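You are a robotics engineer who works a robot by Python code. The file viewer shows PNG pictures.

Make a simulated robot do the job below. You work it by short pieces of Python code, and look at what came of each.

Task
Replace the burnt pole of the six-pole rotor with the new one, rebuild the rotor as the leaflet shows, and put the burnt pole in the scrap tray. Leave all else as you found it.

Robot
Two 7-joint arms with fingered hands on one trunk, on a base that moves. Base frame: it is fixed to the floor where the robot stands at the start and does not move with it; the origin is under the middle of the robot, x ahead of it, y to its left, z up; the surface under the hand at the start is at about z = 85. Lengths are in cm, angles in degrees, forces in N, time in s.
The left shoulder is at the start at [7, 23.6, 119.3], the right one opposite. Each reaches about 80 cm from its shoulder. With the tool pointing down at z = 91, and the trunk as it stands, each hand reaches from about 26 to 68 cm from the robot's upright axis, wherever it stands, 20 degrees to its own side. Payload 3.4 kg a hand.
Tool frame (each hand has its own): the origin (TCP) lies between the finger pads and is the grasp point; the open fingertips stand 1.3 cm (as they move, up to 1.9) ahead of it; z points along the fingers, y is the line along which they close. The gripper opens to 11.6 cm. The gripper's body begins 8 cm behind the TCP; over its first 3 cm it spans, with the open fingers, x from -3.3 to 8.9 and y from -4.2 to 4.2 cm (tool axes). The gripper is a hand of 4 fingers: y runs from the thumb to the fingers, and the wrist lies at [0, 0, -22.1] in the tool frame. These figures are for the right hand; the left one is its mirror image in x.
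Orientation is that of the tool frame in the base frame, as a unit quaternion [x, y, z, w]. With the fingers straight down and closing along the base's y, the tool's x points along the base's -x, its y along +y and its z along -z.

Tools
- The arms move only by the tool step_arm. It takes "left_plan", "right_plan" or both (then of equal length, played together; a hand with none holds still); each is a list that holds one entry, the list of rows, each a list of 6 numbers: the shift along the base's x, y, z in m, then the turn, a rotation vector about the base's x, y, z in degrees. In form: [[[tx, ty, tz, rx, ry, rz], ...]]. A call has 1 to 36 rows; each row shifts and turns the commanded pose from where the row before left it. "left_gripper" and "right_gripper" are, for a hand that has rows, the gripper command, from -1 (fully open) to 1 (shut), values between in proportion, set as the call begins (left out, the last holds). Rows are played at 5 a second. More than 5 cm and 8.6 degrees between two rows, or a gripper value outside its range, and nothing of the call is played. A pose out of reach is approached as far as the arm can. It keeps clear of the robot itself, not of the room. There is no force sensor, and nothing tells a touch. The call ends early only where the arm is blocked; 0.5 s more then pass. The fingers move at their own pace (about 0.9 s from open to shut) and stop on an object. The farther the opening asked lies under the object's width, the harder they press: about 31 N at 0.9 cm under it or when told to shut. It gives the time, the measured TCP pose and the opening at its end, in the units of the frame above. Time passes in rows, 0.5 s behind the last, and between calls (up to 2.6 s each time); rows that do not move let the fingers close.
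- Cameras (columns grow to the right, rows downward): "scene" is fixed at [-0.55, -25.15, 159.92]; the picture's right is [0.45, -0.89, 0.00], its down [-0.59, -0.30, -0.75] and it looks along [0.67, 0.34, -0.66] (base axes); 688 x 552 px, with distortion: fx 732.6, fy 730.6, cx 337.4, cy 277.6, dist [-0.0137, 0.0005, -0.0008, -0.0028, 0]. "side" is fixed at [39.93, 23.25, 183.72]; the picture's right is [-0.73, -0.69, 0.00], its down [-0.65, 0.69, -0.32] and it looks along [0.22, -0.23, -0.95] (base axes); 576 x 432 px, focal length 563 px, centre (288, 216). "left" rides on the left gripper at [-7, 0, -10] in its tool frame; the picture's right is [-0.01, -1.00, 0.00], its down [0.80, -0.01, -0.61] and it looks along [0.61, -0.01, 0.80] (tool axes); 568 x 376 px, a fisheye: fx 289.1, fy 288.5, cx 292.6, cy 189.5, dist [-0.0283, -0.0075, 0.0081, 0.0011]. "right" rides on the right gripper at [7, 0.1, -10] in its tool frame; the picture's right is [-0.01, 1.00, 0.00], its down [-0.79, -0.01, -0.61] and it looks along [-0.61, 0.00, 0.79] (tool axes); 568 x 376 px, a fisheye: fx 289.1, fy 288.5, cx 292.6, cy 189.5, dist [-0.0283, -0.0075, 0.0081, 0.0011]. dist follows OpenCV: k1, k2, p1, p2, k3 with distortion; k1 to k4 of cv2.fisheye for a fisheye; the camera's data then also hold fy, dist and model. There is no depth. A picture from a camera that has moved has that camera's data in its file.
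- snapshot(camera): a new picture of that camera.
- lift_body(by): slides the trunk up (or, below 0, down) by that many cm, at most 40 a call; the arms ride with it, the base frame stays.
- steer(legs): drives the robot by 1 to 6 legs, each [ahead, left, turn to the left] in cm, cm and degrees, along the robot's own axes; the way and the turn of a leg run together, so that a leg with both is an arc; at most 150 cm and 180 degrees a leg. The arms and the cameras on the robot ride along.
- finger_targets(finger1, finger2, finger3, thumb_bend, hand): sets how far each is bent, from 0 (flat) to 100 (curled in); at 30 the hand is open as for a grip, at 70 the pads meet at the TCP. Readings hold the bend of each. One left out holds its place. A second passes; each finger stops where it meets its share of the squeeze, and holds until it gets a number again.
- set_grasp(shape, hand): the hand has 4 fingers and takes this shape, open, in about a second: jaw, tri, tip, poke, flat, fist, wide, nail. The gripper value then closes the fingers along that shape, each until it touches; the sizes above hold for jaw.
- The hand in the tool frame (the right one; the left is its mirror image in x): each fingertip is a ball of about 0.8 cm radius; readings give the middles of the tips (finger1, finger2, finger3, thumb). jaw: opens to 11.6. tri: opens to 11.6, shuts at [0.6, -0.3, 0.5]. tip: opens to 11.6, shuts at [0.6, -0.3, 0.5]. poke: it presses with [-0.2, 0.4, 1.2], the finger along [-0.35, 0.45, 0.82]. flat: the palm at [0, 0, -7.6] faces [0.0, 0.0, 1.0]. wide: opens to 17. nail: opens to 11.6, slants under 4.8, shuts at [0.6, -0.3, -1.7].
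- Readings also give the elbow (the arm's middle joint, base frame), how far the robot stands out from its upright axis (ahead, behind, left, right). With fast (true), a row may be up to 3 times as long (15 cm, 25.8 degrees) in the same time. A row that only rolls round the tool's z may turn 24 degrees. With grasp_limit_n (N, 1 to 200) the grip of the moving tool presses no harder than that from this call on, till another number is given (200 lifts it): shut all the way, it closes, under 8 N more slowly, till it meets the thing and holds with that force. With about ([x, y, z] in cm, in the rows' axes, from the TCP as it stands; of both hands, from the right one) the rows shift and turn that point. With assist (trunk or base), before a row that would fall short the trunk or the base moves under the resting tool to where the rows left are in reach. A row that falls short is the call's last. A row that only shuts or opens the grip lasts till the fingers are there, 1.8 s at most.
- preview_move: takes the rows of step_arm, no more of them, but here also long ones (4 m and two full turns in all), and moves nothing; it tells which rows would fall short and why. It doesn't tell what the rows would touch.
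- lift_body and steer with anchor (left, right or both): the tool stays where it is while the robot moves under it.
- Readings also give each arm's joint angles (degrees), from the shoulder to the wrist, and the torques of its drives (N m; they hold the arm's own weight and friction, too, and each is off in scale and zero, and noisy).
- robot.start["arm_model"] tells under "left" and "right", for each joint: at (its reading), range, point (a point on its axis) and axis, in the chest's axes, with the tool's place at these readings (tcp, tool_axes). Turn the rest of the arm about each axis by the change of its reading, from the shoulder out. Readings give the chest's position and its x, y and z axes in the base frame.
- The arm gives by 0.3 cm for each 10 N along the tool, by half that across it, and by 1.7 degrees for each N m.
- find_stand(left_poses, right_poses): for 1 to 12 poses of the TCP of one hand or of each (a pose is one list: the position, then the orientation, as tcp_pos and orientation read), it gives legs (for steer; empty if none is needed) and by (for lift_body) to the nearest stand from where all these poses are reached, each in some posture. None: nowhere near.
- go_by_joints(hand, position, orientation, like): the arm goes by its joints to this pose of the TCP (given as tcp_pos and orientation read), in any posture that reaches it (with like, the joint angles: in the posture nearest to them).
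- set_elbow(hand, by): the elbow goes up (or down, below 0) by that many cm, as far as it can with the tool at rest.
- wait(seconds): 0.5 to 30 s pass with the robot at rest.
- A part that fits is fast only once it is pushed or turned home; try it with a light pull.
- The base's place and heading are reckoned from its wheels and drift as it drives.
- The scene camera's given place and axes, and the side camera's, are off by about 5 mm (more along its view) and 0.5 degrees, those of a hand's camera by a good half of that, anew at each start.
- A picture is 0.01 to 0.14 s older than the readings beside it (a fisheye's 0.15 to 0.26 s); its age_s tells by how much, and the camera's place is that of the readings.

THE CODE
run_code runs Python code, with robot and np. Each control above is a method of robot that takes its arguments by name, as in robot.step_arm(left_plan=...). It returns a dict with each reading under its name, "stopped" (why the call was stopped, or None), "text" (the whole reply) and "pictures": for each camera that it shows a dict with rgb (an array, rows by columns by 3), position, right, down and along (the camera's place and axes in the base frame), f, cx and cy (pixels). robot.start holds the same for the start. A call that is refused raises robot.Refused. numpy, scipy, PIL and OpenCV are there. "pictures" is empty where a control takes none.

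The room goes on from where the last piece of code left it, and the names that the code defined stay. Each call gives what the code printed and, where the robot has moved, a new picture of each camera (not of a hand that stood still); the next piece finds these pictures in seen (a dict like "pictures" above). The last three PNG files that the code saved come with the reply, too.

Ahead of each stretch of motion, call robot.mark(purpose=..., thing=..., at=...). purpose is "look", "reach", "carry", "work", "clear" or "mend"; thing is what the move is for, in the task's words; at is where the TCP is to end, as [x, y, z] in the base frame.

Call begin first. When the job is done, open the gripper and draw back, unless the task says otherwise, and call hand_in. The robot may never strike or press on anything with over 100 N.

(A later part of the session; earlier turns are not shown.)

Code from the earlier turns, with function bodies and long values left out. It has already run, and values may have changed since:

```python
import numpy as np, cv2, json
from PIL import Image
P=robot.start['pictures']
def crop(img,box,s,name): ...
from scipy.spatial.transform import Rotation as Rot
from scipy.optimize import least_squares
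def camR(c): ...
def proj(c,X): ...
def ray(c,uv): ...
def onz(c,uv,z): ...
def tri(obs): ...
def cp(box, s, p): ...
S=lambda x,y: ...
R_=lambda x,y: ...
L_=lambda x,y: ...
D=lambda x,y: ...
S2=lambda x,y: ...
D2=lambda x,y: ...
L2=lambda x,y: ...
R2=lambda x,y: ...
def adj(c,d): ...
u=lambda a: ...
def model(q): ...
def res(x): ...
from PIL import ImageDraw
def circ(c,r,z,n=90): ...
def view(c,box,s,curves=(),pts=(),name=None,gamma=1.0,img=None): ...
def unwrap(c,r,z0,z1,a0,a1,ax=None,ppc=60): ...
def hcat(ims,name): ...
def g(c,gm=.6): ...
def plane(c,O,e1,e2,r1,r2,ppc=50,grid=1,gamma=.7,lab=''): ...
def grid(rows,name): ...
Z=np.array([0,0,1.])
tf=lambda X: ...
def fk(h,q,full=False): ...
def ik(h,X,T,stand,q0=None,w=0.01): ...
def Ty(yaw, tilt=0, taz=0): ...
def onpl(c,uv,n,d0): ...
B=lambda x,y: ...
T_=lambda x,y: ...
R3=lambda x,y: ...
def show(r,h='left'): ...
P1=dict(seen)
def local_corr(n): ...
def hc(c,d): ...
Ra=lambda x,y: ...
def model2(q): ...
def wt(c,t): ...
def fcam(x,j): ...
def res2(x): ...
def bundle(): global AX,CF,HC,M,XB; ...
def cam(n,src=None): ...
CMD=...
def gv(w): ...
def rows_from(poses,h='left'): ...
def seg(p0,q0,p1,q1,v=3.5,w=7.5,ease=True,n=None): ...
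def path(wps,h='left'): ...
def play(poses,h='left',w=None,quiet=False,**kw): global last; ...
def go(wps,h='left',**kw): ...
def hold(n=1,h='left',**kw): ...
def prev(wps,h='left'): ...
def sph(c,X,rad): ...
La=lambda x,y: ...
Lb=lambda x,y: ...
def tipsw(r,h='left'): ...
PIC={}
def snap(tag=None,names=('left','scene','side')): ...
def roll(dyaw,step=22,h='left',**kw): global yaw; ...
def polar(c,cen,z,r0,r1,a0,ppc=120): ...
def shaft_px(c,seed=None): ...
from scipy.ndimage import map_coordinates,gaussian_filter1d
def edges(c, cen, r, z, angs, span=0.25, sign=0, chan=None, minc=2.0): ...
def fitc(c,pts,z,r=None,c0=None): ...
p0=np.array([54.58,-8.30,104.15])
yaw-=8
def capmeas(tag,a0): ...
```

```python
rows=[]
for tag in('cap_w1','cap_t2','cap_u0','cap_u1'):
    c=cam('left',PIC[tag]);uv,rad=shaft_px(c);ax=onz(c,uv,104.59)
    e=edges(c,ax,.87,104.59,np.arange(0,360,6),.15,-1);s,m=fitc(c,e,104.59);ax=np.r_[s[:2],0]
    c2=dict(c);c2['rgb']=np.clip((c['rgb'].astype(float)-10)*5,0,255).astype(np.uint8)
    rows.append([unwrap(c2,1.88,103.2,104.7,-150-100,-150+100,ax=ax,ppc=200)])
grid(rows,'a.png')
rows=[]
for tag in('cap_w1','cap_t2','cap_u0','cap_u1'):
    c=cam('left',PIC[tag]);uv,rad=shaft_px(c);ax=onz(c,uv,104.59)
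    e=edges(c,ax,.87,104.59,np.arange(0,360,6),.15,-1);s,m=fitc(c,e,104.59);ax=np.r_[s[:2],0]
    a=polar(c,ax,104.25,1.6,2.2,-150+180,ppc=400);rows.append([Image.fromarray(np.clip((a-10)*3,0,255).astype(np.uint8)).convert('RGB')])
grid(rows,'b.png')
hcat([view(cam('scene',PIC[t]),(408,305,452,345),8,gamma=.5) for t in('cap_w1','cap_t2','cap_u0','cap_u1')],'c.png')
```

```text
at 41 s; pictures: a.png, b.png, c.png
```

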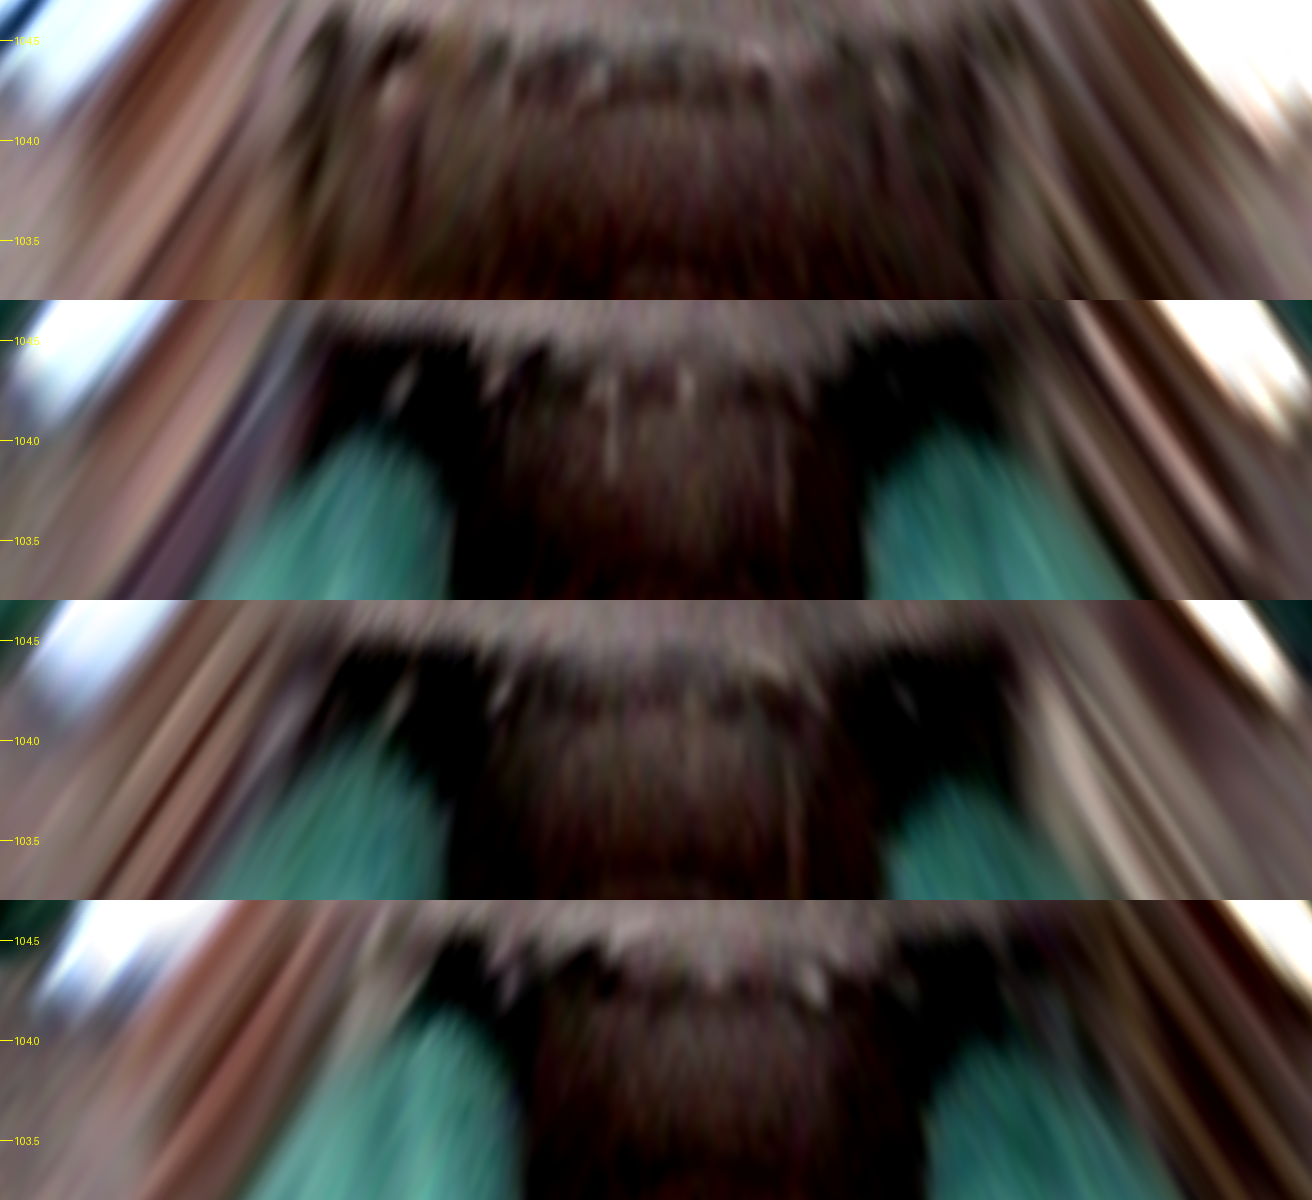

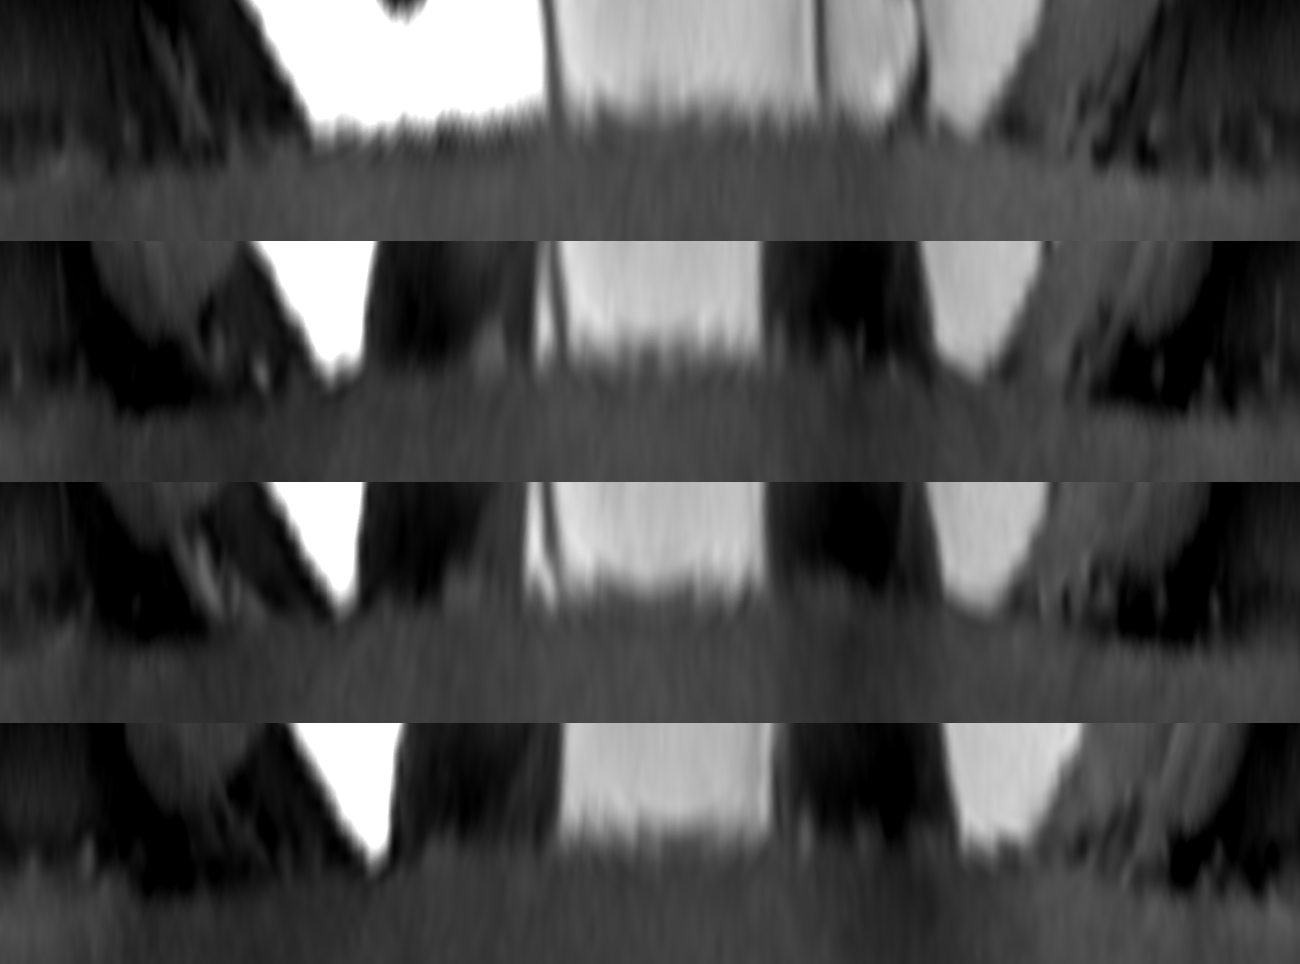

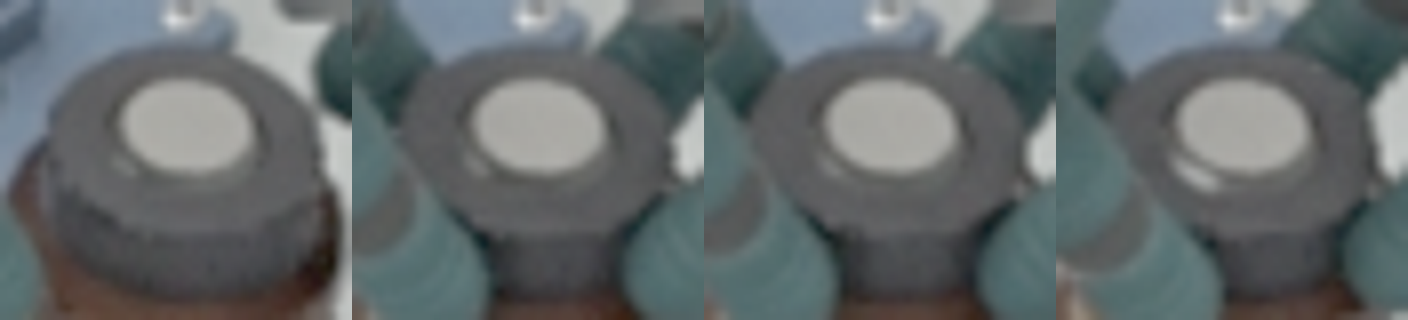

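```python
def knurl(tag,a0,N=None):
    c=cam('left',PIC[tag]);uv,rad=shaft_px(c);ax=onz(c,uv,104.59)
    e=edges(c,ax,.87,104.59,np.arange(0,360,6),.15,-1);s,m=fitc(c,e,104.59);ax=np.r_[s[:2],0]
    img=np.log(c['rgb'].astype(float).mean(2)+5);an=a0+np.arange(-38,38,.5);sig=0
    for z in(104.22,104.28,104.34,104.4):
        p=proj(c,[ax+1.88*u(a)+z*Z for a in an]);sig=sig+map_coordinates(img,[p[:,1],p[:,0]],order=3)
    sig=sig-gaussian_filter1d(sig,14,mode='nearest');w=np.hanning(len(an))**.5
    return an,sig,{n:np.sum(sig*w*np.exp(-1j*n*np.radians(an)))/w.sum() for n in range(16,50,2)}
tags=(('cap_grip',131.7),('cap_pull',131.7),('cap_t0',131.7),('cap_t1',159.7),('cap_w1',-150.3),('cap_t2',-150.3),('cap_t3',159.7),('cap_p2',159.7),('cap_p3',131.7),('cap_p4',131.7),('cap_u0',-150.3),('cap_u1',-142.3))
K={t:knurl(t,a) for t,a in tags}
print({n:round(np.mean([abs(K[t][2][n]) for t in K]),3) for n in range(16,50,2)})
for t in K: print(t,[(n,round(abs(K[t][2][n]),2),int(np.degrees(np.angle(K[t][2][n])))) for n in(24,48)])
```

```text
{16: np.float64(0.134), 18: np.float64(0.106), 20: np.float64(0.109), 22: np.float64(0.166), 24: np.float64(0.192), 26: np.float64(0.158), 28: np.float64(0.102), 30: np.float64(0.08), 32: np.float64(0.08), 34: np.float64(0.075), 36: np.float64(0.074), 38: np.float64(0.071), 40: np.float64(0.063), 42: np.float64(0.06), 44: np.float64(0.073), 46: np.float64(0.081), 48: np.float64(0.065)}
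cap_grip [(24, np.float64(0.16), 39), (48, np.float64(0.14), 138)]
cap_pull [(24, np.float64(0.12), 76), (48, np.float64(0.03), 72)]
cap_t0 [(24, np.float64(0.15), 86), (48, np.float64(0.03), 147)]
cap_t1 [(24, np.float64(0.17), -118), (48, np.float64(0.06), 88)]
cap_w1 [(24, np.float64(0.14), -146), (48, np.float64(0.09), 105)]
cap_t2 [(24, np.float64(0.31), -149), (48, np.float64(0.07), 54)]
cap_t3 [(24, np.float64(0.34), -168), (48, np.float64(0.08), -3)]
cap_p2 [(24, np.float64(0.22), -139), (48, np.float64(0.12), 64)]
cap_p3 [(24, np.float64(0.18), -149), (48, np.float64(0.04), 62)]
cap_p4 [(24, np.float64(0.17), 168), (48, np.float64(0.02), -25)]
cap_u0 [(24, np.float64(0.16), -171), (48, np.float64(0.03), 26)]
cap_u1 [(24, np.float64(0.18), 135), (48, np.float64(0.08), -37)]
at 41 s; pictures: none, as the robot has not moved
```

```python
for i in range(4):
    r=roll(4,step=4);t='cap_v%d'%i;snap(t,('left','scene'));k=knurl(t,yaw)[2][24]
    print('   yaw',round(yaw,1),'amp',round(abs(k),2),'phase',int(np.degrees(np.angle(k))))
rows=[]
for tag in('cap_u0','cap_u1','cap_v0','cap_v1','cap_v2','cap_v3'):
    c=dict(PIC[tag]['left']);c['rgb']=np.clip((c['rgb'].astype(float)-10)*3.5,0,255).astype(np.uint8)
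    rows.append(view(c,(245,118,350,168),6.5))
grid([rows[0:2],rows[2:4],rows[4:6]],'a.png')
```

```text
#20 cmd [ 54.58  -8.3  104.15] err [-0.16  0.16  0.16] [ 0.15 -0.07 -0.23]
t 41.5 stop None pos [54.42, -8.14, 104.31] ori [0.935, 0.354, 0.001, -0.001] w 1.92
  tips [[-1.87, 1.76, 0.5], [1.92, 1.79, 0.49], [1.96, -1.82, 0.53], [-2.05, -1.75, 0.45]] bend [63.0, 63.0, 63.0, 63.0]
  q [86.6, 61.9, -90.1, 127.4, -93.2, 88.7, -133.3] tau [10.97, -0.25, 6.55, 1.28, 0.63, -0.13, 0.1] chest [11.92, -7.0, 128.3] base [11.69, -6.7, -29.6]
   yaw -138.3 amp 0.09 phase 145
#21 cmd [ 54.58  -8.3  104.15] err [-0.18  0.15  0.15] [ 0.11  0.04 -0.05]
t 42.1 stop None pos [54.4, -8.15, 104.3] ori [0.922, 0.388, 0.0, -0.001] w 1.92
  tips [[-1.87, 1.76, 0.5], [1.92, 1.79, 0.49], [1.96, -1.82, 0.53], [-2.05, -1.75, 0.45]] bend [63.0, 63.0, 63.0, 63.0]
  q [86.8, 61.9, -91.0, 127.3, -93.5, 88.0, -129.3] tau [10.2, -0.12, 5.88, 1.24, 0.86, -0.08, 0.09] chest [11.9, -6.89, 128.77] base [11.69, -6.7, -29.6]
   yaw -134.3 amp 0.16 phase -174
#22 cmd [ 54.58  -8.3  104.15] err [-0.16  0.15  0.16] [ 0.26 -0.01 -0.16]
t 42.7 stop None pos [54.42, -8.15, 104.31] ori [0.908, 0.419, 0.001, -0.002] w 1.92
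  tips [[-1.87, 1.76, 0.5], [1.92, 1.79, 0.49], [1.96, -1.82, 0.53], [-2.05, -1.75, 0.45]] bend [63.0, 63.0, 63.0, 63.0]
  q [86.7, 61.9, -90.8, 127.4, -93.5, 88.1, -125.2] tau [10.42, -0.47, 6.85, 2.01, 0.59, -0.03, 0.13] chest [11.94, -6.9, 128.76] base [11.69, -6.7, -29.6]
   yaw -130.3 amp 0.09 phase 172
#23 cmd [ 54.58  -8.3  104.15] err [-0.17  0.15  0.16] [ 0.1   0.05 -0.21]
t 43.4 stop None pos [54.41, -8.15, 104.31] ori [0.893, 0.45, 0.0, -0.001] w 1.92
  tips [[-1.87, 1.76, 0.5], [1.92, 1.79, 0.49], [1.96, -1.82, 0.53], [-2.05, -1.75, 0.45]] bend [63.0, 63.0, 63.0, 63.0]
  q [86.5, 61.9, -90.6, 127.4, -93.6, 88.2, -121.3] tau [10.82, -0.53, 7.17, 1.26, 0.73, -0.03, 0.2] chest [11.94, -6.9, 128.76] base [11.69, -6.7, -29.6]
   yaw -126.3 amp 0.07 phase 117
at 43 s; pictures: scene, left, side, a.png
```

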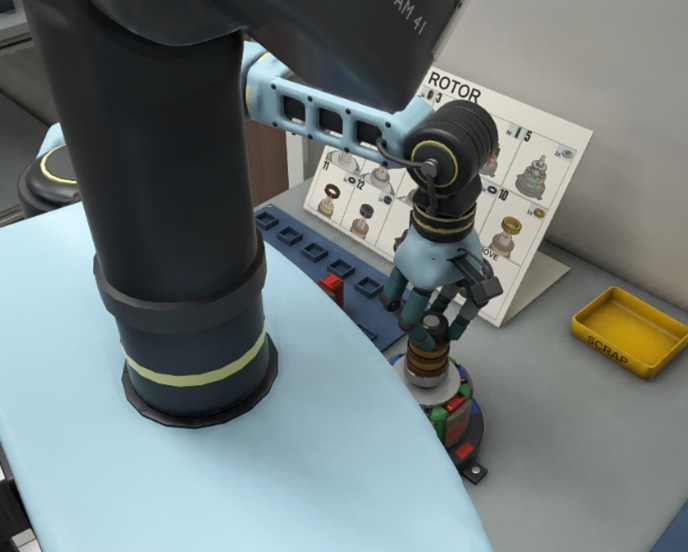

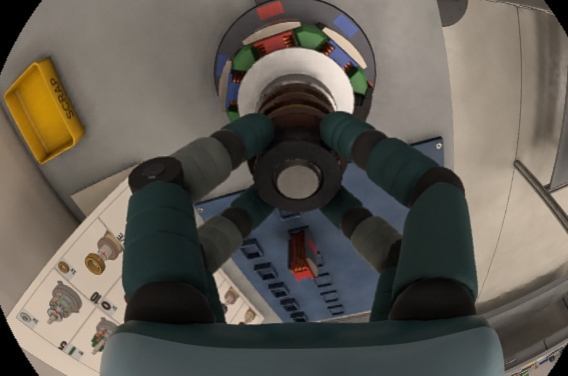

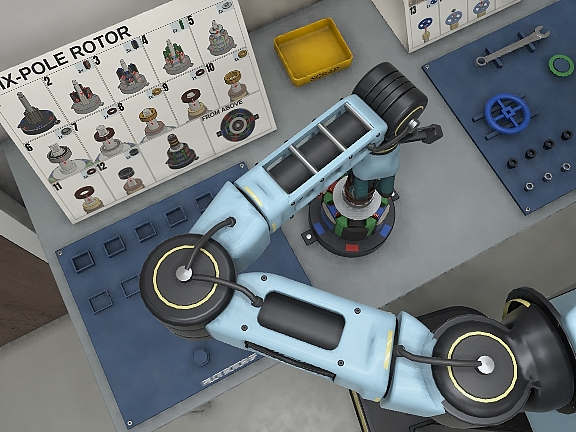

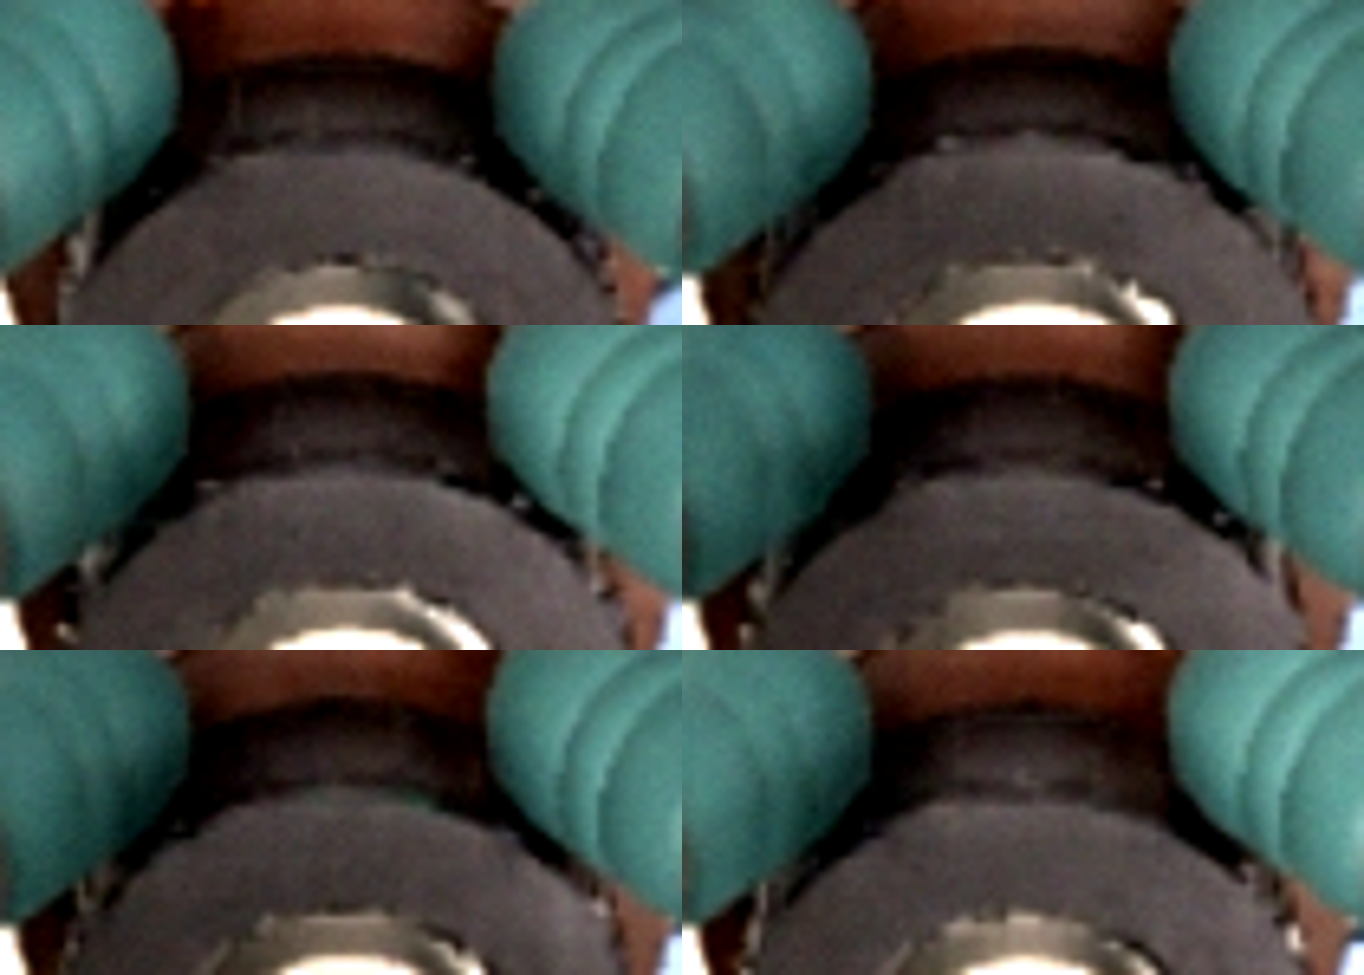

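```python
import matplotlib;matplotlib.use('Agg');import matplotlib.pyplot as plt
tags2=tags+tuple(('cap_v%d'%i,-138.3+4*i) for i in range(4))
fig,axs=plt.subplots(len(tags2),1,figsize=(14,16),sharex=True)
for (tag,a0),A in zip(tags2,axs):
    c=cam('left',PIC[tag]);uv,rad=shaft_px(c);ax=onz(c,uv,104.59)
    e=edges(c,ax,.87,104.59,np.arange(0,360,6),.15,-1);s,m=fitc(c,e,104.59);ax=np.r_[s[:2],0]
    rel=np.arange(80,281,1.);e2=edges(c,ax,1.93,104.25,a0+rel,.15,1,minc=40)
    X=np.array([onz(c,p,104.25) for p in e2])[:,:2]-s[:2];th=np.degrees(np.arctan2(X[:,1],X[:,0]));rr=np.linalg.norm(X,axis=1)
    A.plot((th-a0)%360,rr,'.',ms=3);A.set_ylim(1.85,2.0);A.set_ylabel(tag[4:],rotation=0);A.set_xticks(np.arange(75,290,15));A.grid()
plt.tight_layout();plt.savefig('a.png',dpi=90);plt.close()
```

```text
Traceback (most recent call last):
  File "code33", line 2, in <module>
    import matplotlib;matplotlib.use('Agg');import matplotlib.pyplot as plt
    ^^^^^^^^^^^^^^^^^
ModuleNotFoundError: No module named 'matplotlib'
at 43 s; pictures: none, as the robot has not moved
```

```python
tags2=tags+tuple(('cap_v%d'%i,-138.3+4*i) for i in range(4))
im=Image.new('RGB',(1300,80*len(tags2)),'white');dr=ImageDraw.Draw(im)
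for x in range(75,290,15): dr.line([(x-75)*6,0,(x-75)*6,im.height],fill='lightgray');dr.text(((x-75)*6,0),str(x),fill='black')
for j,(tag,a0) in enumerate(tags2):
    c=cam('left',PIC[tag]);uv,rad=shaft_px(c);ax=onz(c,uv,104.59)
    e=edges(c,ax,.87,104.59,np.arange(0,360,6),.15,-1);s,m=fitc(c,e,104.59);ax=np.r_[s[:2],0]
    rel=np.arange(80,281,.5);e2=edges(c,ax,1.93,104.25,a0+rel,.15,1,minc=40)
    X=np.array([onz(c,p,104.25) for p in e2])[:,:2]-s[:2];th=np.degrees(np.arctan2(X[:,1],X[:,0]));rr=np.linalg.norm(X,axis=1)
    dr.line([0,80*j,1300,80*j],fill='gray');dr.text((2,80*j+30),tag[4:],fill='red')
    for a,b in zip((th-a0)%360,rr):
        y=80*j+40-(b-1.925)*600
        if abs(b-1.925)<.065: dr.ellipse([(a-75)*6-1,y-1,(a-75)*6+1,y+1],fill='blue')
im.save('a.png')
```

```text
at 43 s; pictures: a.png
```

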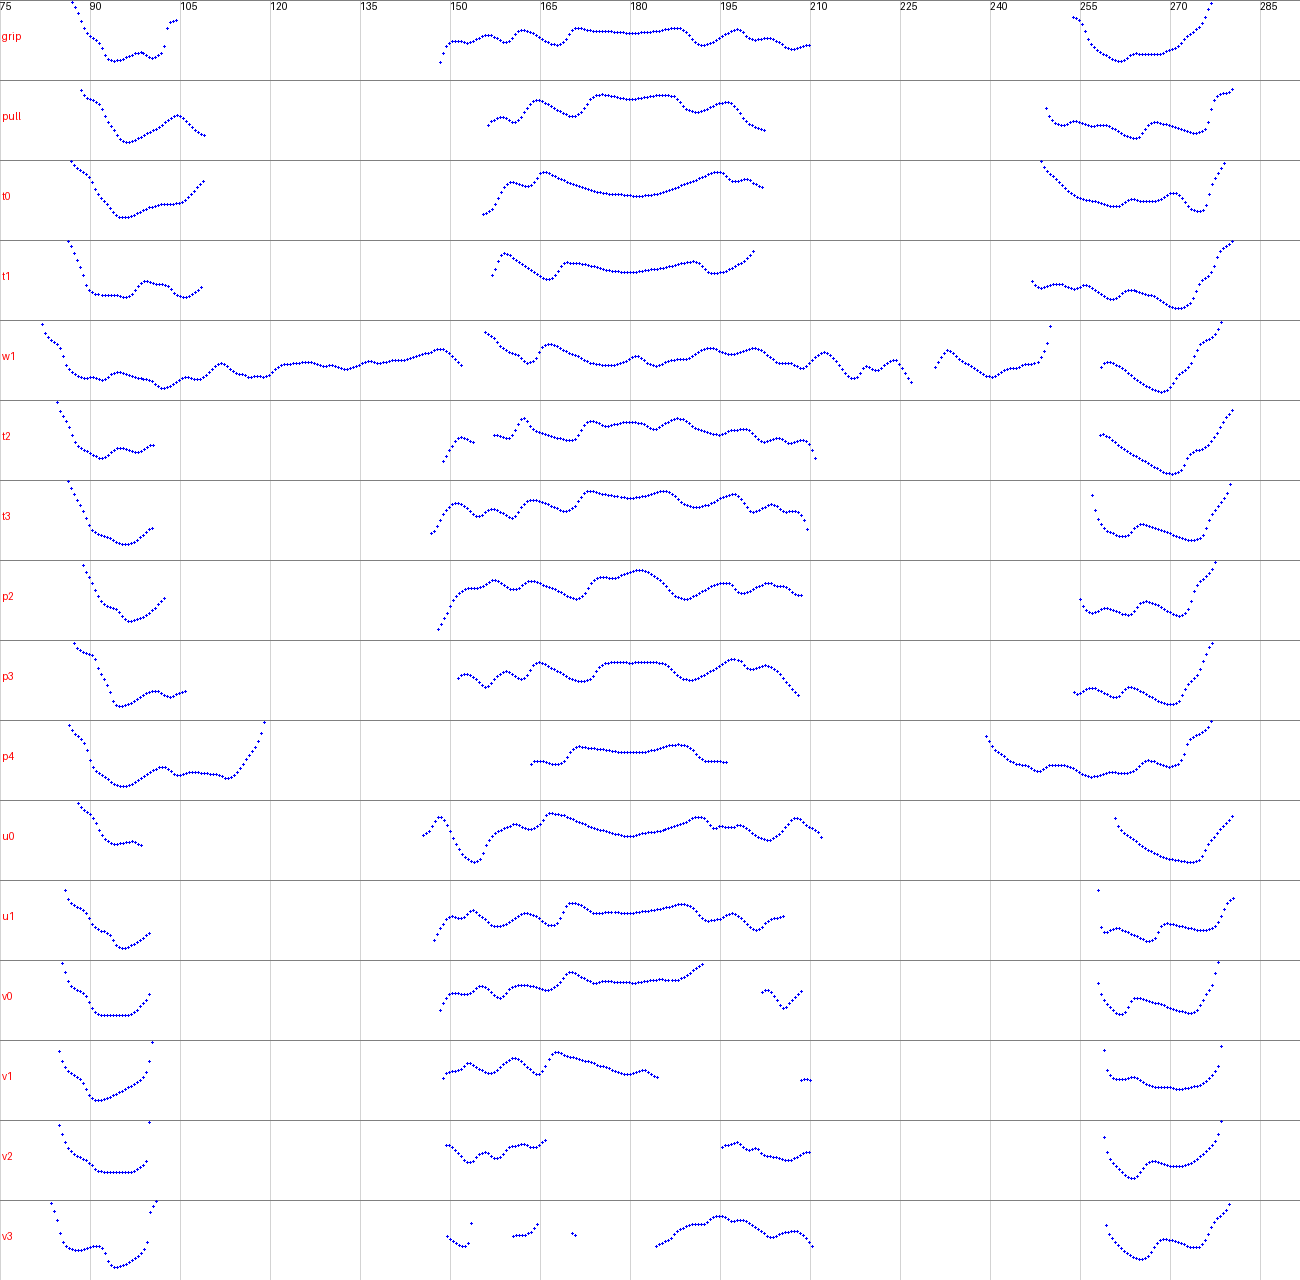

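```python
r=go([(p0+.6*Z,Ty(yaw+8),dict(n=2,ease=False))]);yaw+=8
for i in range(3):
    r=roll(92);t='cap_x%d'%i;snap(t,('left','scene'));capmeas(t,yaw)
    if r['left_tcp_pos'][2]>104.65: break
hcat([view(cam('left',PIC[t]),(230,90,360,230),5,gamma=.55) for t in('cap_x0',t)],'b.png')
```

```text
#24 cmd [ 54.58  -8.3  104.75] err [-0.08  0.23 -0.36] [ 0.24  0.27 -0.26]
t 44.2 stop None pos [54.5, -8.07, 104.39] ori [0.86, 0.511, -0.001, -0.003] w 1.92
  tips [[-1.87, 1.76, 0.5], [1.92, 1.79, 0.49], [1.96, -1.82, 0.53], [-2.05, -1.75, 0.45]] bend [63.0, 64.0, 63.0, 63.0]
  q [86.4, 61.8, -90.1, 127.3, -93.3, 88.6, -113.4] tau [15.51, -0.75, 11.15, 0.9, 0.27, -0.59, 0.16] chest [12.03, -6.84, 128.75] base [11.69, -6.7, -29.6]
#25 cmd [ 54.58  -8.3  104.75] err [-0.12  0.27 -0.33] [-0.03  0.36 -0.05]
t 45.8 stop None pos [54.46, -8.03, 104.42] ori [0.228, 0.974, -0.001, -0.003] w 1.89
  tips [[-1.87, 1.76, 0.5], [1.91, 1.66, 0.53], [1.96, -1.82, 0.53], [-1.92, -1.61, 0.4]] bend [63.0, 64.0, 63.0, 63.0]
  q [86.7, 62.1, -89.5, 127.4, -92.5, 88.9, -21.4] tau [16.67, -0.29, 12.74, -0.67, -0.35, -0.36, 0.15] chest [12.07, -6.81, 128.25] base [11.68, -6.7, -29.6]
cap_x0 [54.488 -8.082  0.86 ] far rim 1.968
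#26 cmd [ 54.58  -8.3  104.75] err [-0.13  0.21 -0.32] [-0.12  0.19 -0.2 ]
t 47.5 stop None pos [54.45, -8.09, 104.43] ori [-0.541, 0.841, 0.0, -0.002] w 1.9
  tips [[-1.87, 1.76, 0.5], [1.91, 1.76, 0.49], [1.96, -1.7, 0.4], [-2.06, -1.6, 0.4]] bend [63.0, 63.0, 64.0, 63.0]
  q [87.7, 62.2, -90.7, 127.7, -92.6, 88.3, 70.8] tau [16.63, 0.3, 11.29, 1.0, 0.1, 0.05, 0.19] chest [12.07, -6.93, 128.26] base [11.69, -6.7, -29.6]
cap_x1 [54.407 -8.031  0.862] far rim 1.940
#27 cmd [ 54.58  -8.3  104.75] err [-0.1   0.23 -0.26] [ 0.11 -0.02 -0.07]
t 49.3 stop None pos [54.48, -8.07, 104.49] ori [0.981, -0.194, 0.0, -0.001] w 1.9
  tips [[-1.87, 1.76, 0.5], [1.91, 1.7, 0.47], [1.96, -1.7, 0.4], [-2.06, -1.6, 0.4]] bend [63.0, 64.0, 64.0, 63.0]
  q [85.1, 62.0, -88.5, 127.5, -93.7, 89.2, 162.8] tau [16.24, 0.29, 11.39, 0.78, -0.04, 0.01, 0.26] chest [12.03, -6.99, 128.69] base [11.69, -6.7, -29.6]
cap_x2 [54.496 -8.143  0.862] far rim 1.949
at 49 s; pictures: scene, left, side, b.png
```

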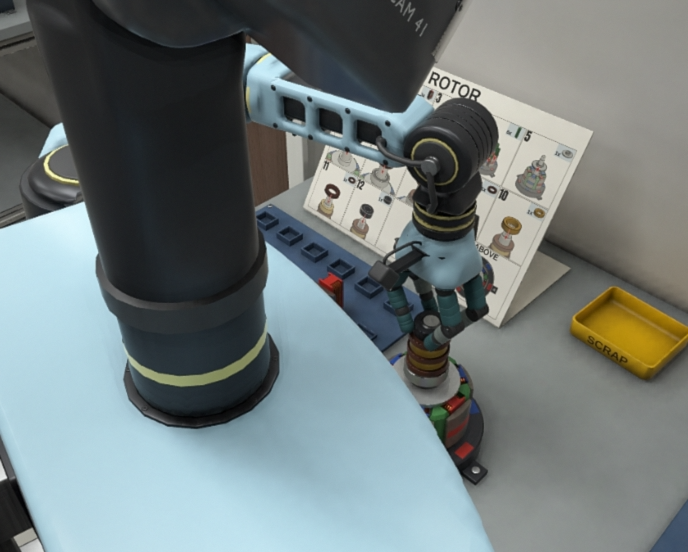

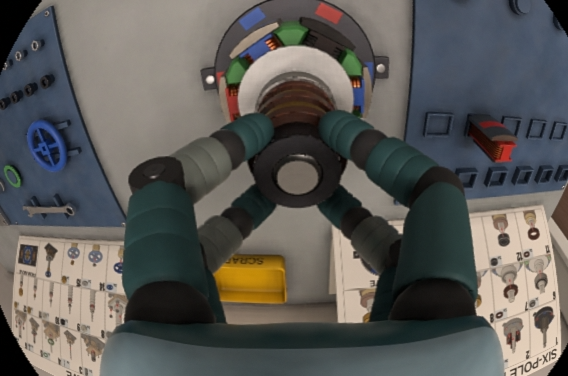

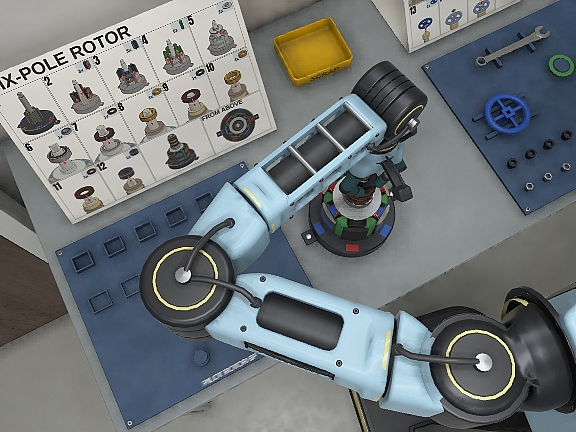

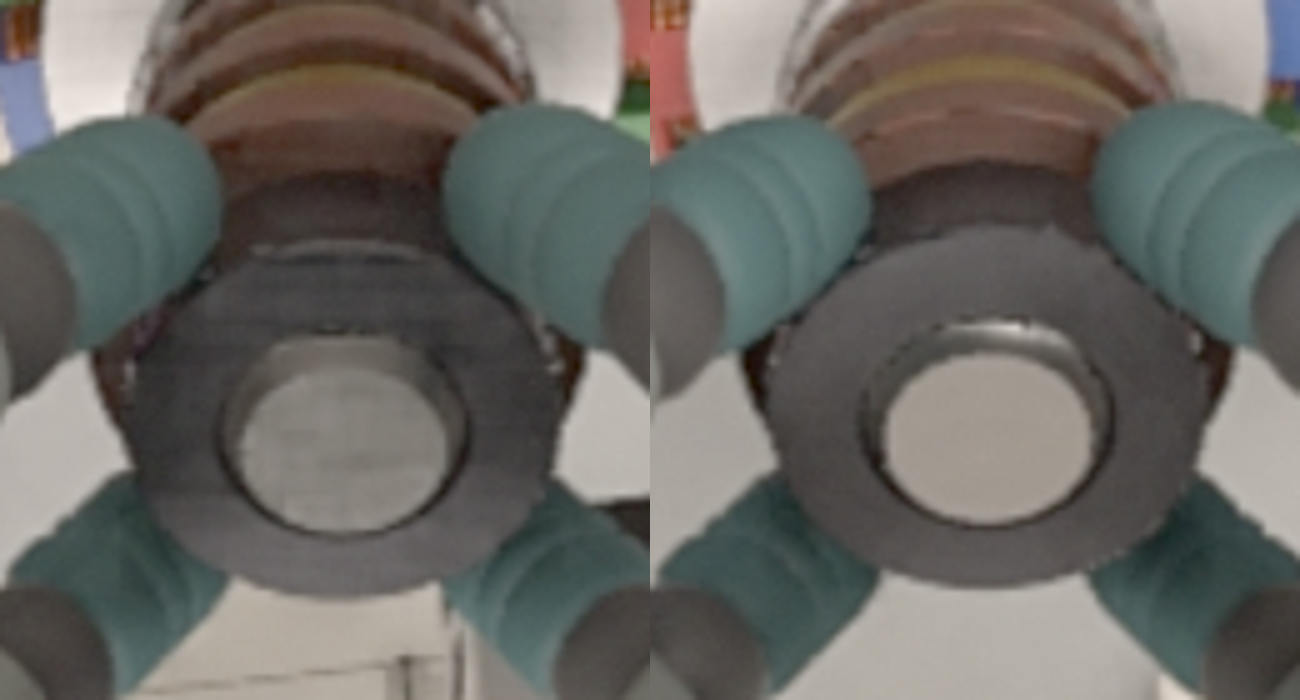

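```python
robot.mark(purpose='work',thing='rotor cap (snap collar), drawn by the ring below',at=[54.5,-8.1,103.9])
r=go([(p0+.3*Z,None,dict(n=1))],quiet=True)
r=hold(1,w=5.0,quiet=True)
pb=np.array([54.60,-8.32,102.2])
r=go([(pb,Ty(131.69),dict(n=4,ease=False))]);yaw=131.69
r=hold(1,w=0,grasp_limit_n=200)
d0=snap('br_g')
r=go([(pb+.9*Z,None,dict(n=2,ease=False)),(pb+1.7*Z,None,dict(n=4,ease=False))])
d=snap('br_p1')
hcat([view(cam('left',x),(220,110,370,270),4.5,gamma=.55) for x in(d0,d)],'b.png')
hcat([view(cam('scene',x),(395,290,475,390),8,gamma=.7) for x in(d0,d)],'a.png')
```

```text
#30 cmd [ 54.6   -8.32 102.2 ] err [-0.21  0.12 -0.04] [0.05 0.1  0.05]
t 52.3 stop None pos [54.39, -8.2, 102.16] ori [0.913, -0.409, -0.001, 0.0] w 5.1
  tips [[-1.92, 3.31, 0.49], [1.93, 3.25, 0.35], [1.9, -3.29, 0.5], [-1.96, -3.43, 0.37]] bend [53.0, 53.0, 53.0, 52.0]
  q [82.2, 61.4, -90.0, 126.6, -97.0, 86.8, 136.8] tau [12.23, 0.1, 7.7, 1.36, 0.45, 0.14, 0.09] chest [11.88, -6.96, 128.55] base [11.69, -6.7, -29.6]
#31 cmd [ 54.6   -8.32 102.2 ] err [-0.18  0.03  0.  ] [0.2  0.16 0.05]
t 54.0 stop None pos [54.42, -8.29, 102.2] ori [0.913, -0.409, -0.002, -0.001] w 2.63
  tips [[-1.88, 1.8, 0.35], [1.89, 1.52, 0.39], [1.91, -1.84, 0.46], [-1.97, -2.17, 0.37]] bend [64.0, 65.0, 63.0, 60.0]
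  q [82.2, 61.3, -90.0, 126.5, -97.0, 86.7, 136.8] tau [12.55, 0.83, 7.89, 1.75, 0.61, 1.11, 0.07] chest [11.88, -7.0, 128.55] base [11.69, -6.7, -29.6]
#32 cmd [ 54.6   -8.32 103.9 ] err [ 0.06 -0.17 -1.47] [0.03 0.62 0.15]
t 55.7 stop None pos [54.66, -8.49, 102.43] ori [0.913, -0.408, -0.005, 0.002] w 2.22
  tips [[-1.98, 1.9, 0.53], [1.99, 1.35, 0.35], [1.94, -1.45, 0.41], [-2.15, -1.54, 0.2]] bend [63.0, 67.0, 65.0, 62.0]
  q [82.5, 62.1, -89.3, 127.6, -96.2, 87.3, 137.0] tau [24.52, 1.43, 18.47, 3.64, 1.51, 2.88, 0.12] chest [12.53, -7.31, 128.58] base [11.69, -6.71, -29.6]
at 56 s; pictures: scene, left, side, b.png, a.png
```

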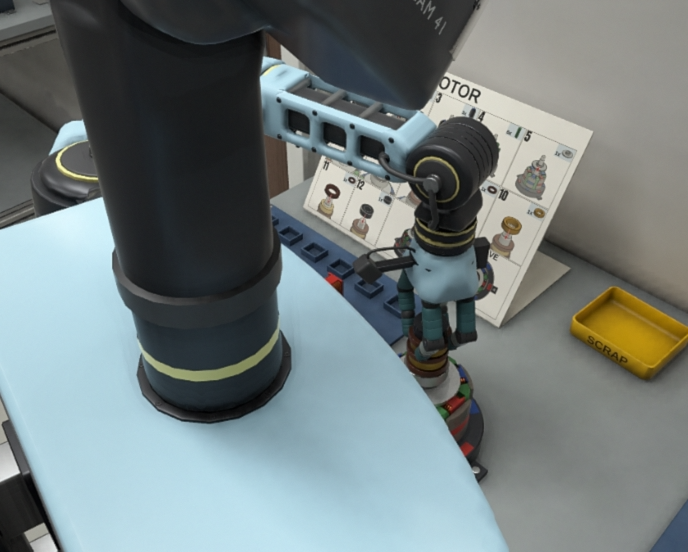

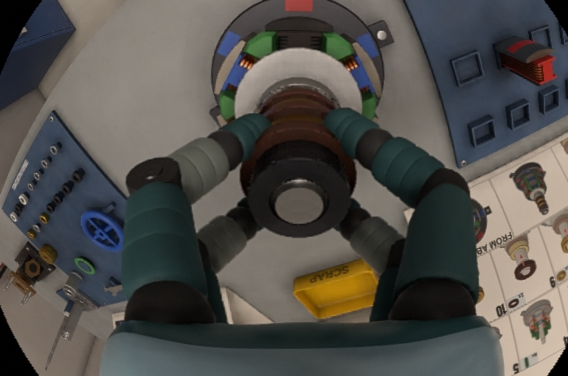

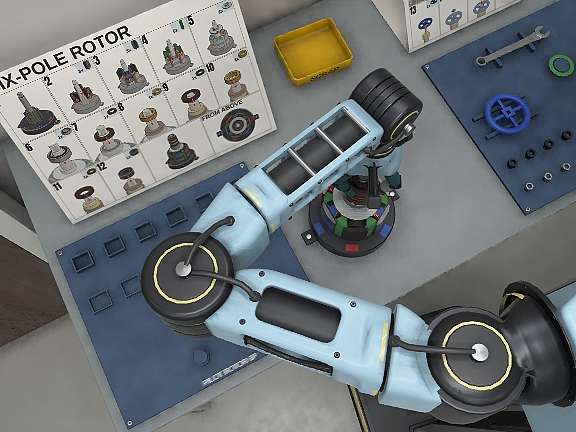

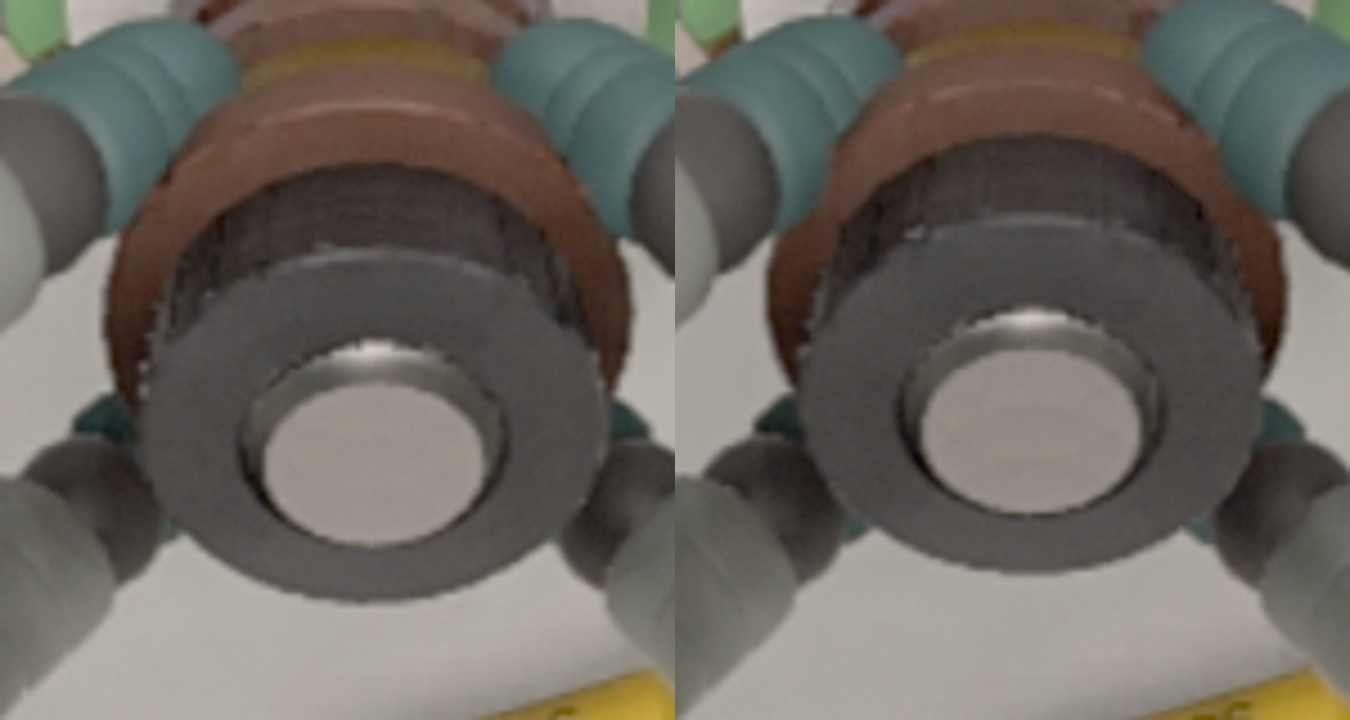

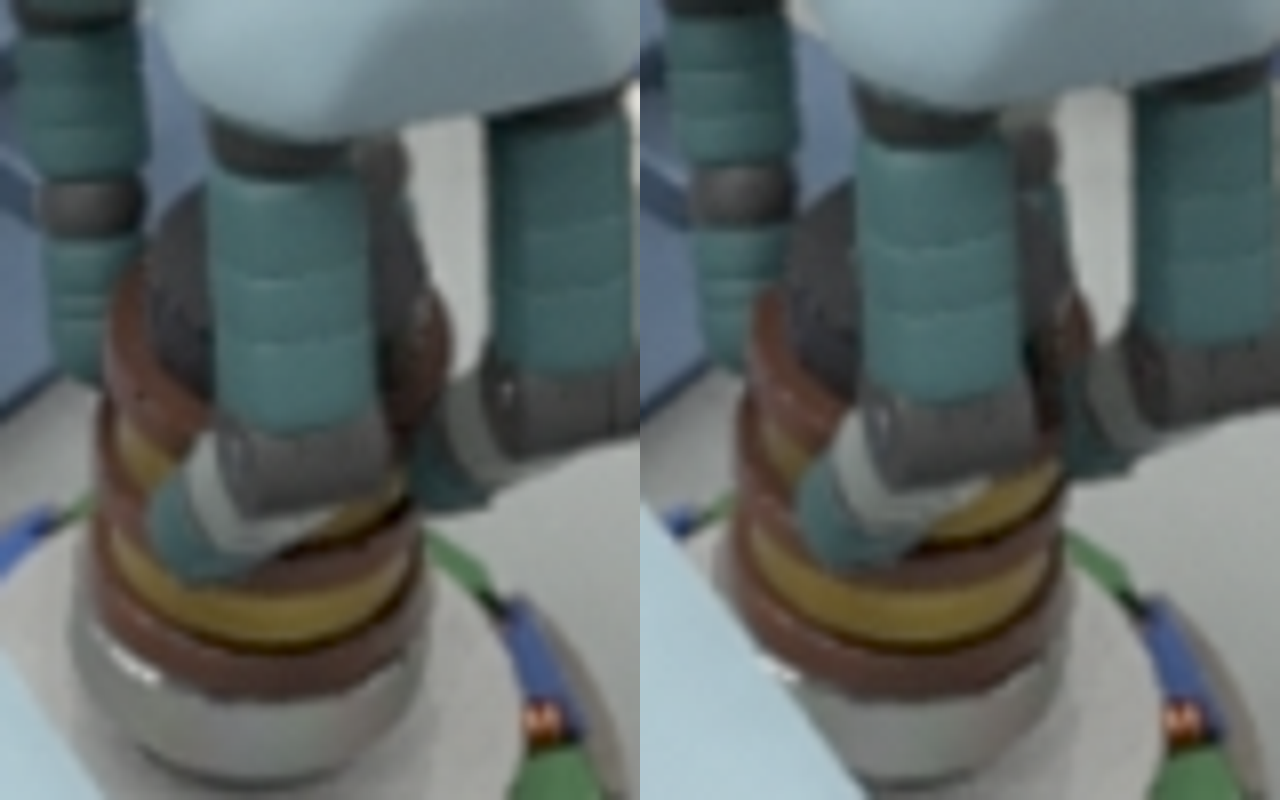

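```python
import time;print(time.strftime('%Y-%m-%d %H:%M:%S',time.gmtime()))
r=go([(pb+[.15,-.2,2.25],None,dict(n=4,ease=False))])
d=snap('br_p2')
hcat([view(cam('left',x),(220,110,370,270),4.5,gamma=.55) for x in(PIC['br_p1'],d)],'b.png')
hcat([view(cam('scene',x),(395,290,475,390),8,gamma=.7) for x in(PIC['br_p1'],d)],'a.png')
```

```text
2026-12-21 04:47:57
#33 cmd [ 54.75  -8.52 104.45] err [-0.26  0.07 -2.19] [0.19 0.42 0.15]
t 57.1 stop stopped in row 4 (left hand): the arm was blocked; the commanded pose is now the measured one pos [54.49, -8.45, 102.26] ori [0.913, -0.408, -0.004, 0.0] w 2.22
  tips [[-1.98, 1.9, 0.53], [1.86, 1.07, 0.2], [1.94, -1.55, 0.39], [-2.15, -1.54, 0.2]] bend [63.0, 70.0, 65.0, 62.0]
  q [81.8, 61.5, -89.4, 126.8, -96.9, 87.1, 136.9] tau [13.21, 0.37, 8.05, 4.65, 2.44, 1.52, 0.04] chest [12.28, -7.21, 128.6] base [11.69, -6.69, -29.6]
time: 57.1
left_tcp_pos: [54.49, -8.45, 102.26]
left_orientation: [0.913, -0.408, -0.004, 0.0]
left_gripper_width: 2.22
left_shape: jaw
left_bend: [63.0, 70.0, 65.0, 62.0]
left_fingertips: [[-1.98, 1.9, 0.53], [1.86, 1.07, 0.2], [1.94, -1.55, 0.39], [-2.15, -1.54, 0.2]]
left_joint angles: [81.8, 61.5, -89.4, 126.8, -96.9, 87.1, 136.9]
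left_joint torques: [13.21, 0.37, 8.05, 4.65, 2.44, 1.52, 0.04]
left_elbow: [54.24, 22.08, 126.48]
right_tcp_pos: [33.47, -41.8, 118.44]
right_orientation: [0.256, 0.967, 0.0, -0.002]
right_gripper_width: 11.59
right_shape: jaw
right_bend: [30.0, 30.0, 30.0, 30.0]
right_fingertips: [[1.87, 6.6, 0.48], [-1.98, 6.62, 0.53], [-1.87, -6.61, 0.53], [1.89, -6.51, 0.47]]
right_joint angles: [-24.4, 130.3, 43.5, 126.2, 126.3, -78.2, -34.2]
right_joint torques: [7.76, 3.94, 4.01, -2.95, -0.02, -0.04, -0.02]
right_elbow: [4.98, -52.63, 145.15]
left joints allow a turn about the tool's z of: [310.0, -30.0]
trunk travel left (down, up): [-79.2, 14.8]
robot x, y, heading: [11.69, -6.69, -29.6]
stands out: [42.9, 26.3, 52.4, 50.6]
chest position: [12.28, -7.21, 128.6]
chest axes: [[0.869, -0.4948, -0.0051], [0.4948, 0.869, 0.0], [0.0045, -0.0026, 1.0]]
stopped in row 4 (left hand): the arm was blocked; the commanded pose is now the measured one
Traceback (most recent call last):
  File "code37", line 3, in <module>
    r=go([(pb+[.15,-.2,2.25],None,dict(n=4,ease=False))])
  File "code14", line 38, in go
    def go(wps,h='left',**kw): return play(path(wps,h),h,**kw)
                                      ~~~~^^^^^^^^^^^^^^^^^^^^
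  File "code14", line 36, in play
    if r['stopped']: print(r['text']);raise RuntimeError('stopped')
                                      ^^^^^^^^^^^^^^^^^^^^^^^^^^^^^
RuntimeError: stopped
at 57 s; pictures: scene, side
```

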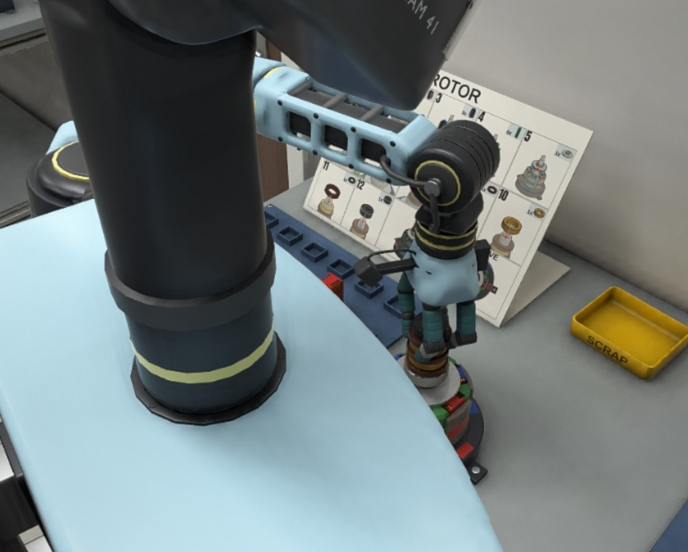

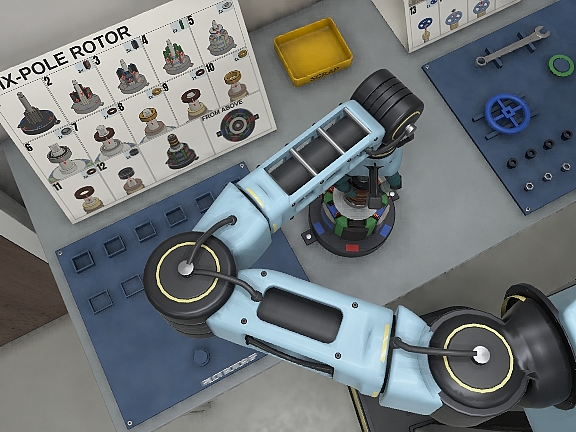

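```python
CMD['left']=[np.array(last['left_tcp_pos'],float),Rot.from_quat(last['left_orientation'])]
robot.mark(purpose='mend',thing='rotor cap (knurled nut): regrip clear of the washer',at=[54.5,-8.1,104.8])
r=hold(1,w=5.0)
r=go([(np.array([54.52,-8.2,104.8]),Ty(110),dict(n=4,ease=False))]);yaw=110
r=roll(-260,w=4.0)
snap('cap_y0',('left','scene'));capmeas('cap_y0',yaw)
uv,rad=shaft_px(PIC['cap_y0']['left'] and cam('left',PIC['cap_y0']));print(uv,rad)
```

```text
#34 cmd [ 54.49  -8.45 102.26] err [-0.06  0.22  0.4 ] [-0.01  0.26  0.  ]
t 59.5 stop None pos [54.43, -8.23, 102.66] ori [0.913, -0.408, -0.006, 0.001] w 5.09
  tips [[-1.95, 3.28, 0.38], [1.86, 3.39, 0.47], [1.86, -3.23, 0.47], [-1.86, -3.46, 0.54]] bend [53.0, 52.0, 53.0, 52.0]
  q [82.2, 61.3, -89.0, 126.4, -95.9, 87.6, 136.6] tau [11.7, -0.41, 7.17, 0.44, 0.35, 0.08, -0.02] chest [11.95, -6.92, 128.6] base [11.69, -6.7, -29.6]
#35 cmd [ 54.52  -8.2  104.8 ] err [-0.21  0.09  0.32] [0.04 0.25 0.04]
t 60.7 stop None pos [54.31, -8.11, 105.12] ori [0.819, -0.573, -0.002, 0.001] w 5.11
  tips [[-1.95, 3.28, 0.38], [1.86, 3.39, 0.47], [1.86, -3.23, 0.47], [-1.86, -3.46, 0.54]] bend [53.0, 52.0, 53.0, 52.0]
  q [84.4, 62.2, -86.4, 127.7, -92.7, 90.4, 115.0] tau [12.53, 0.2, 7.89, 0.91, 0.38, 0.2, 0.1] chest [11.97, -6.93, 128.6] base [11.69, -6.7, -29.6]
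#36 cmd [ 54.52  -8.2  104.8 ] err [-0.18  0.13  0.35] [-0.11 -0.03 -0.2 ]
t 63.8 stop None pos [54.34, -8.07, 105.15] ori [0.966, 0.257, 0.0, 0.001] w 3.92
  tips [[-1.89, 2.78, 0.49], [1.86, 2.88, 0.51], [1.91, -2.77, 0.46], [-1.9, -2.79, 0.48]] bend [56.0, 56.0, 56.0, 57.0]
  q [86.2, 62.5, -88.7, 127.9, -92.8, 89.2, -145.1] tau [12.21, 0.27, 6.88, 0.48, 0.47, 0.08, 0.05] chest [11.95, -6.88, 128.78] base [11.69, -6.7, -29.6]
cap_y0 [54.413 -8.062  0.861] far rim 1.949
[295.23874346 169.84816754] 17.435192608787553
at 64 s; pictures: scene, left, side
```

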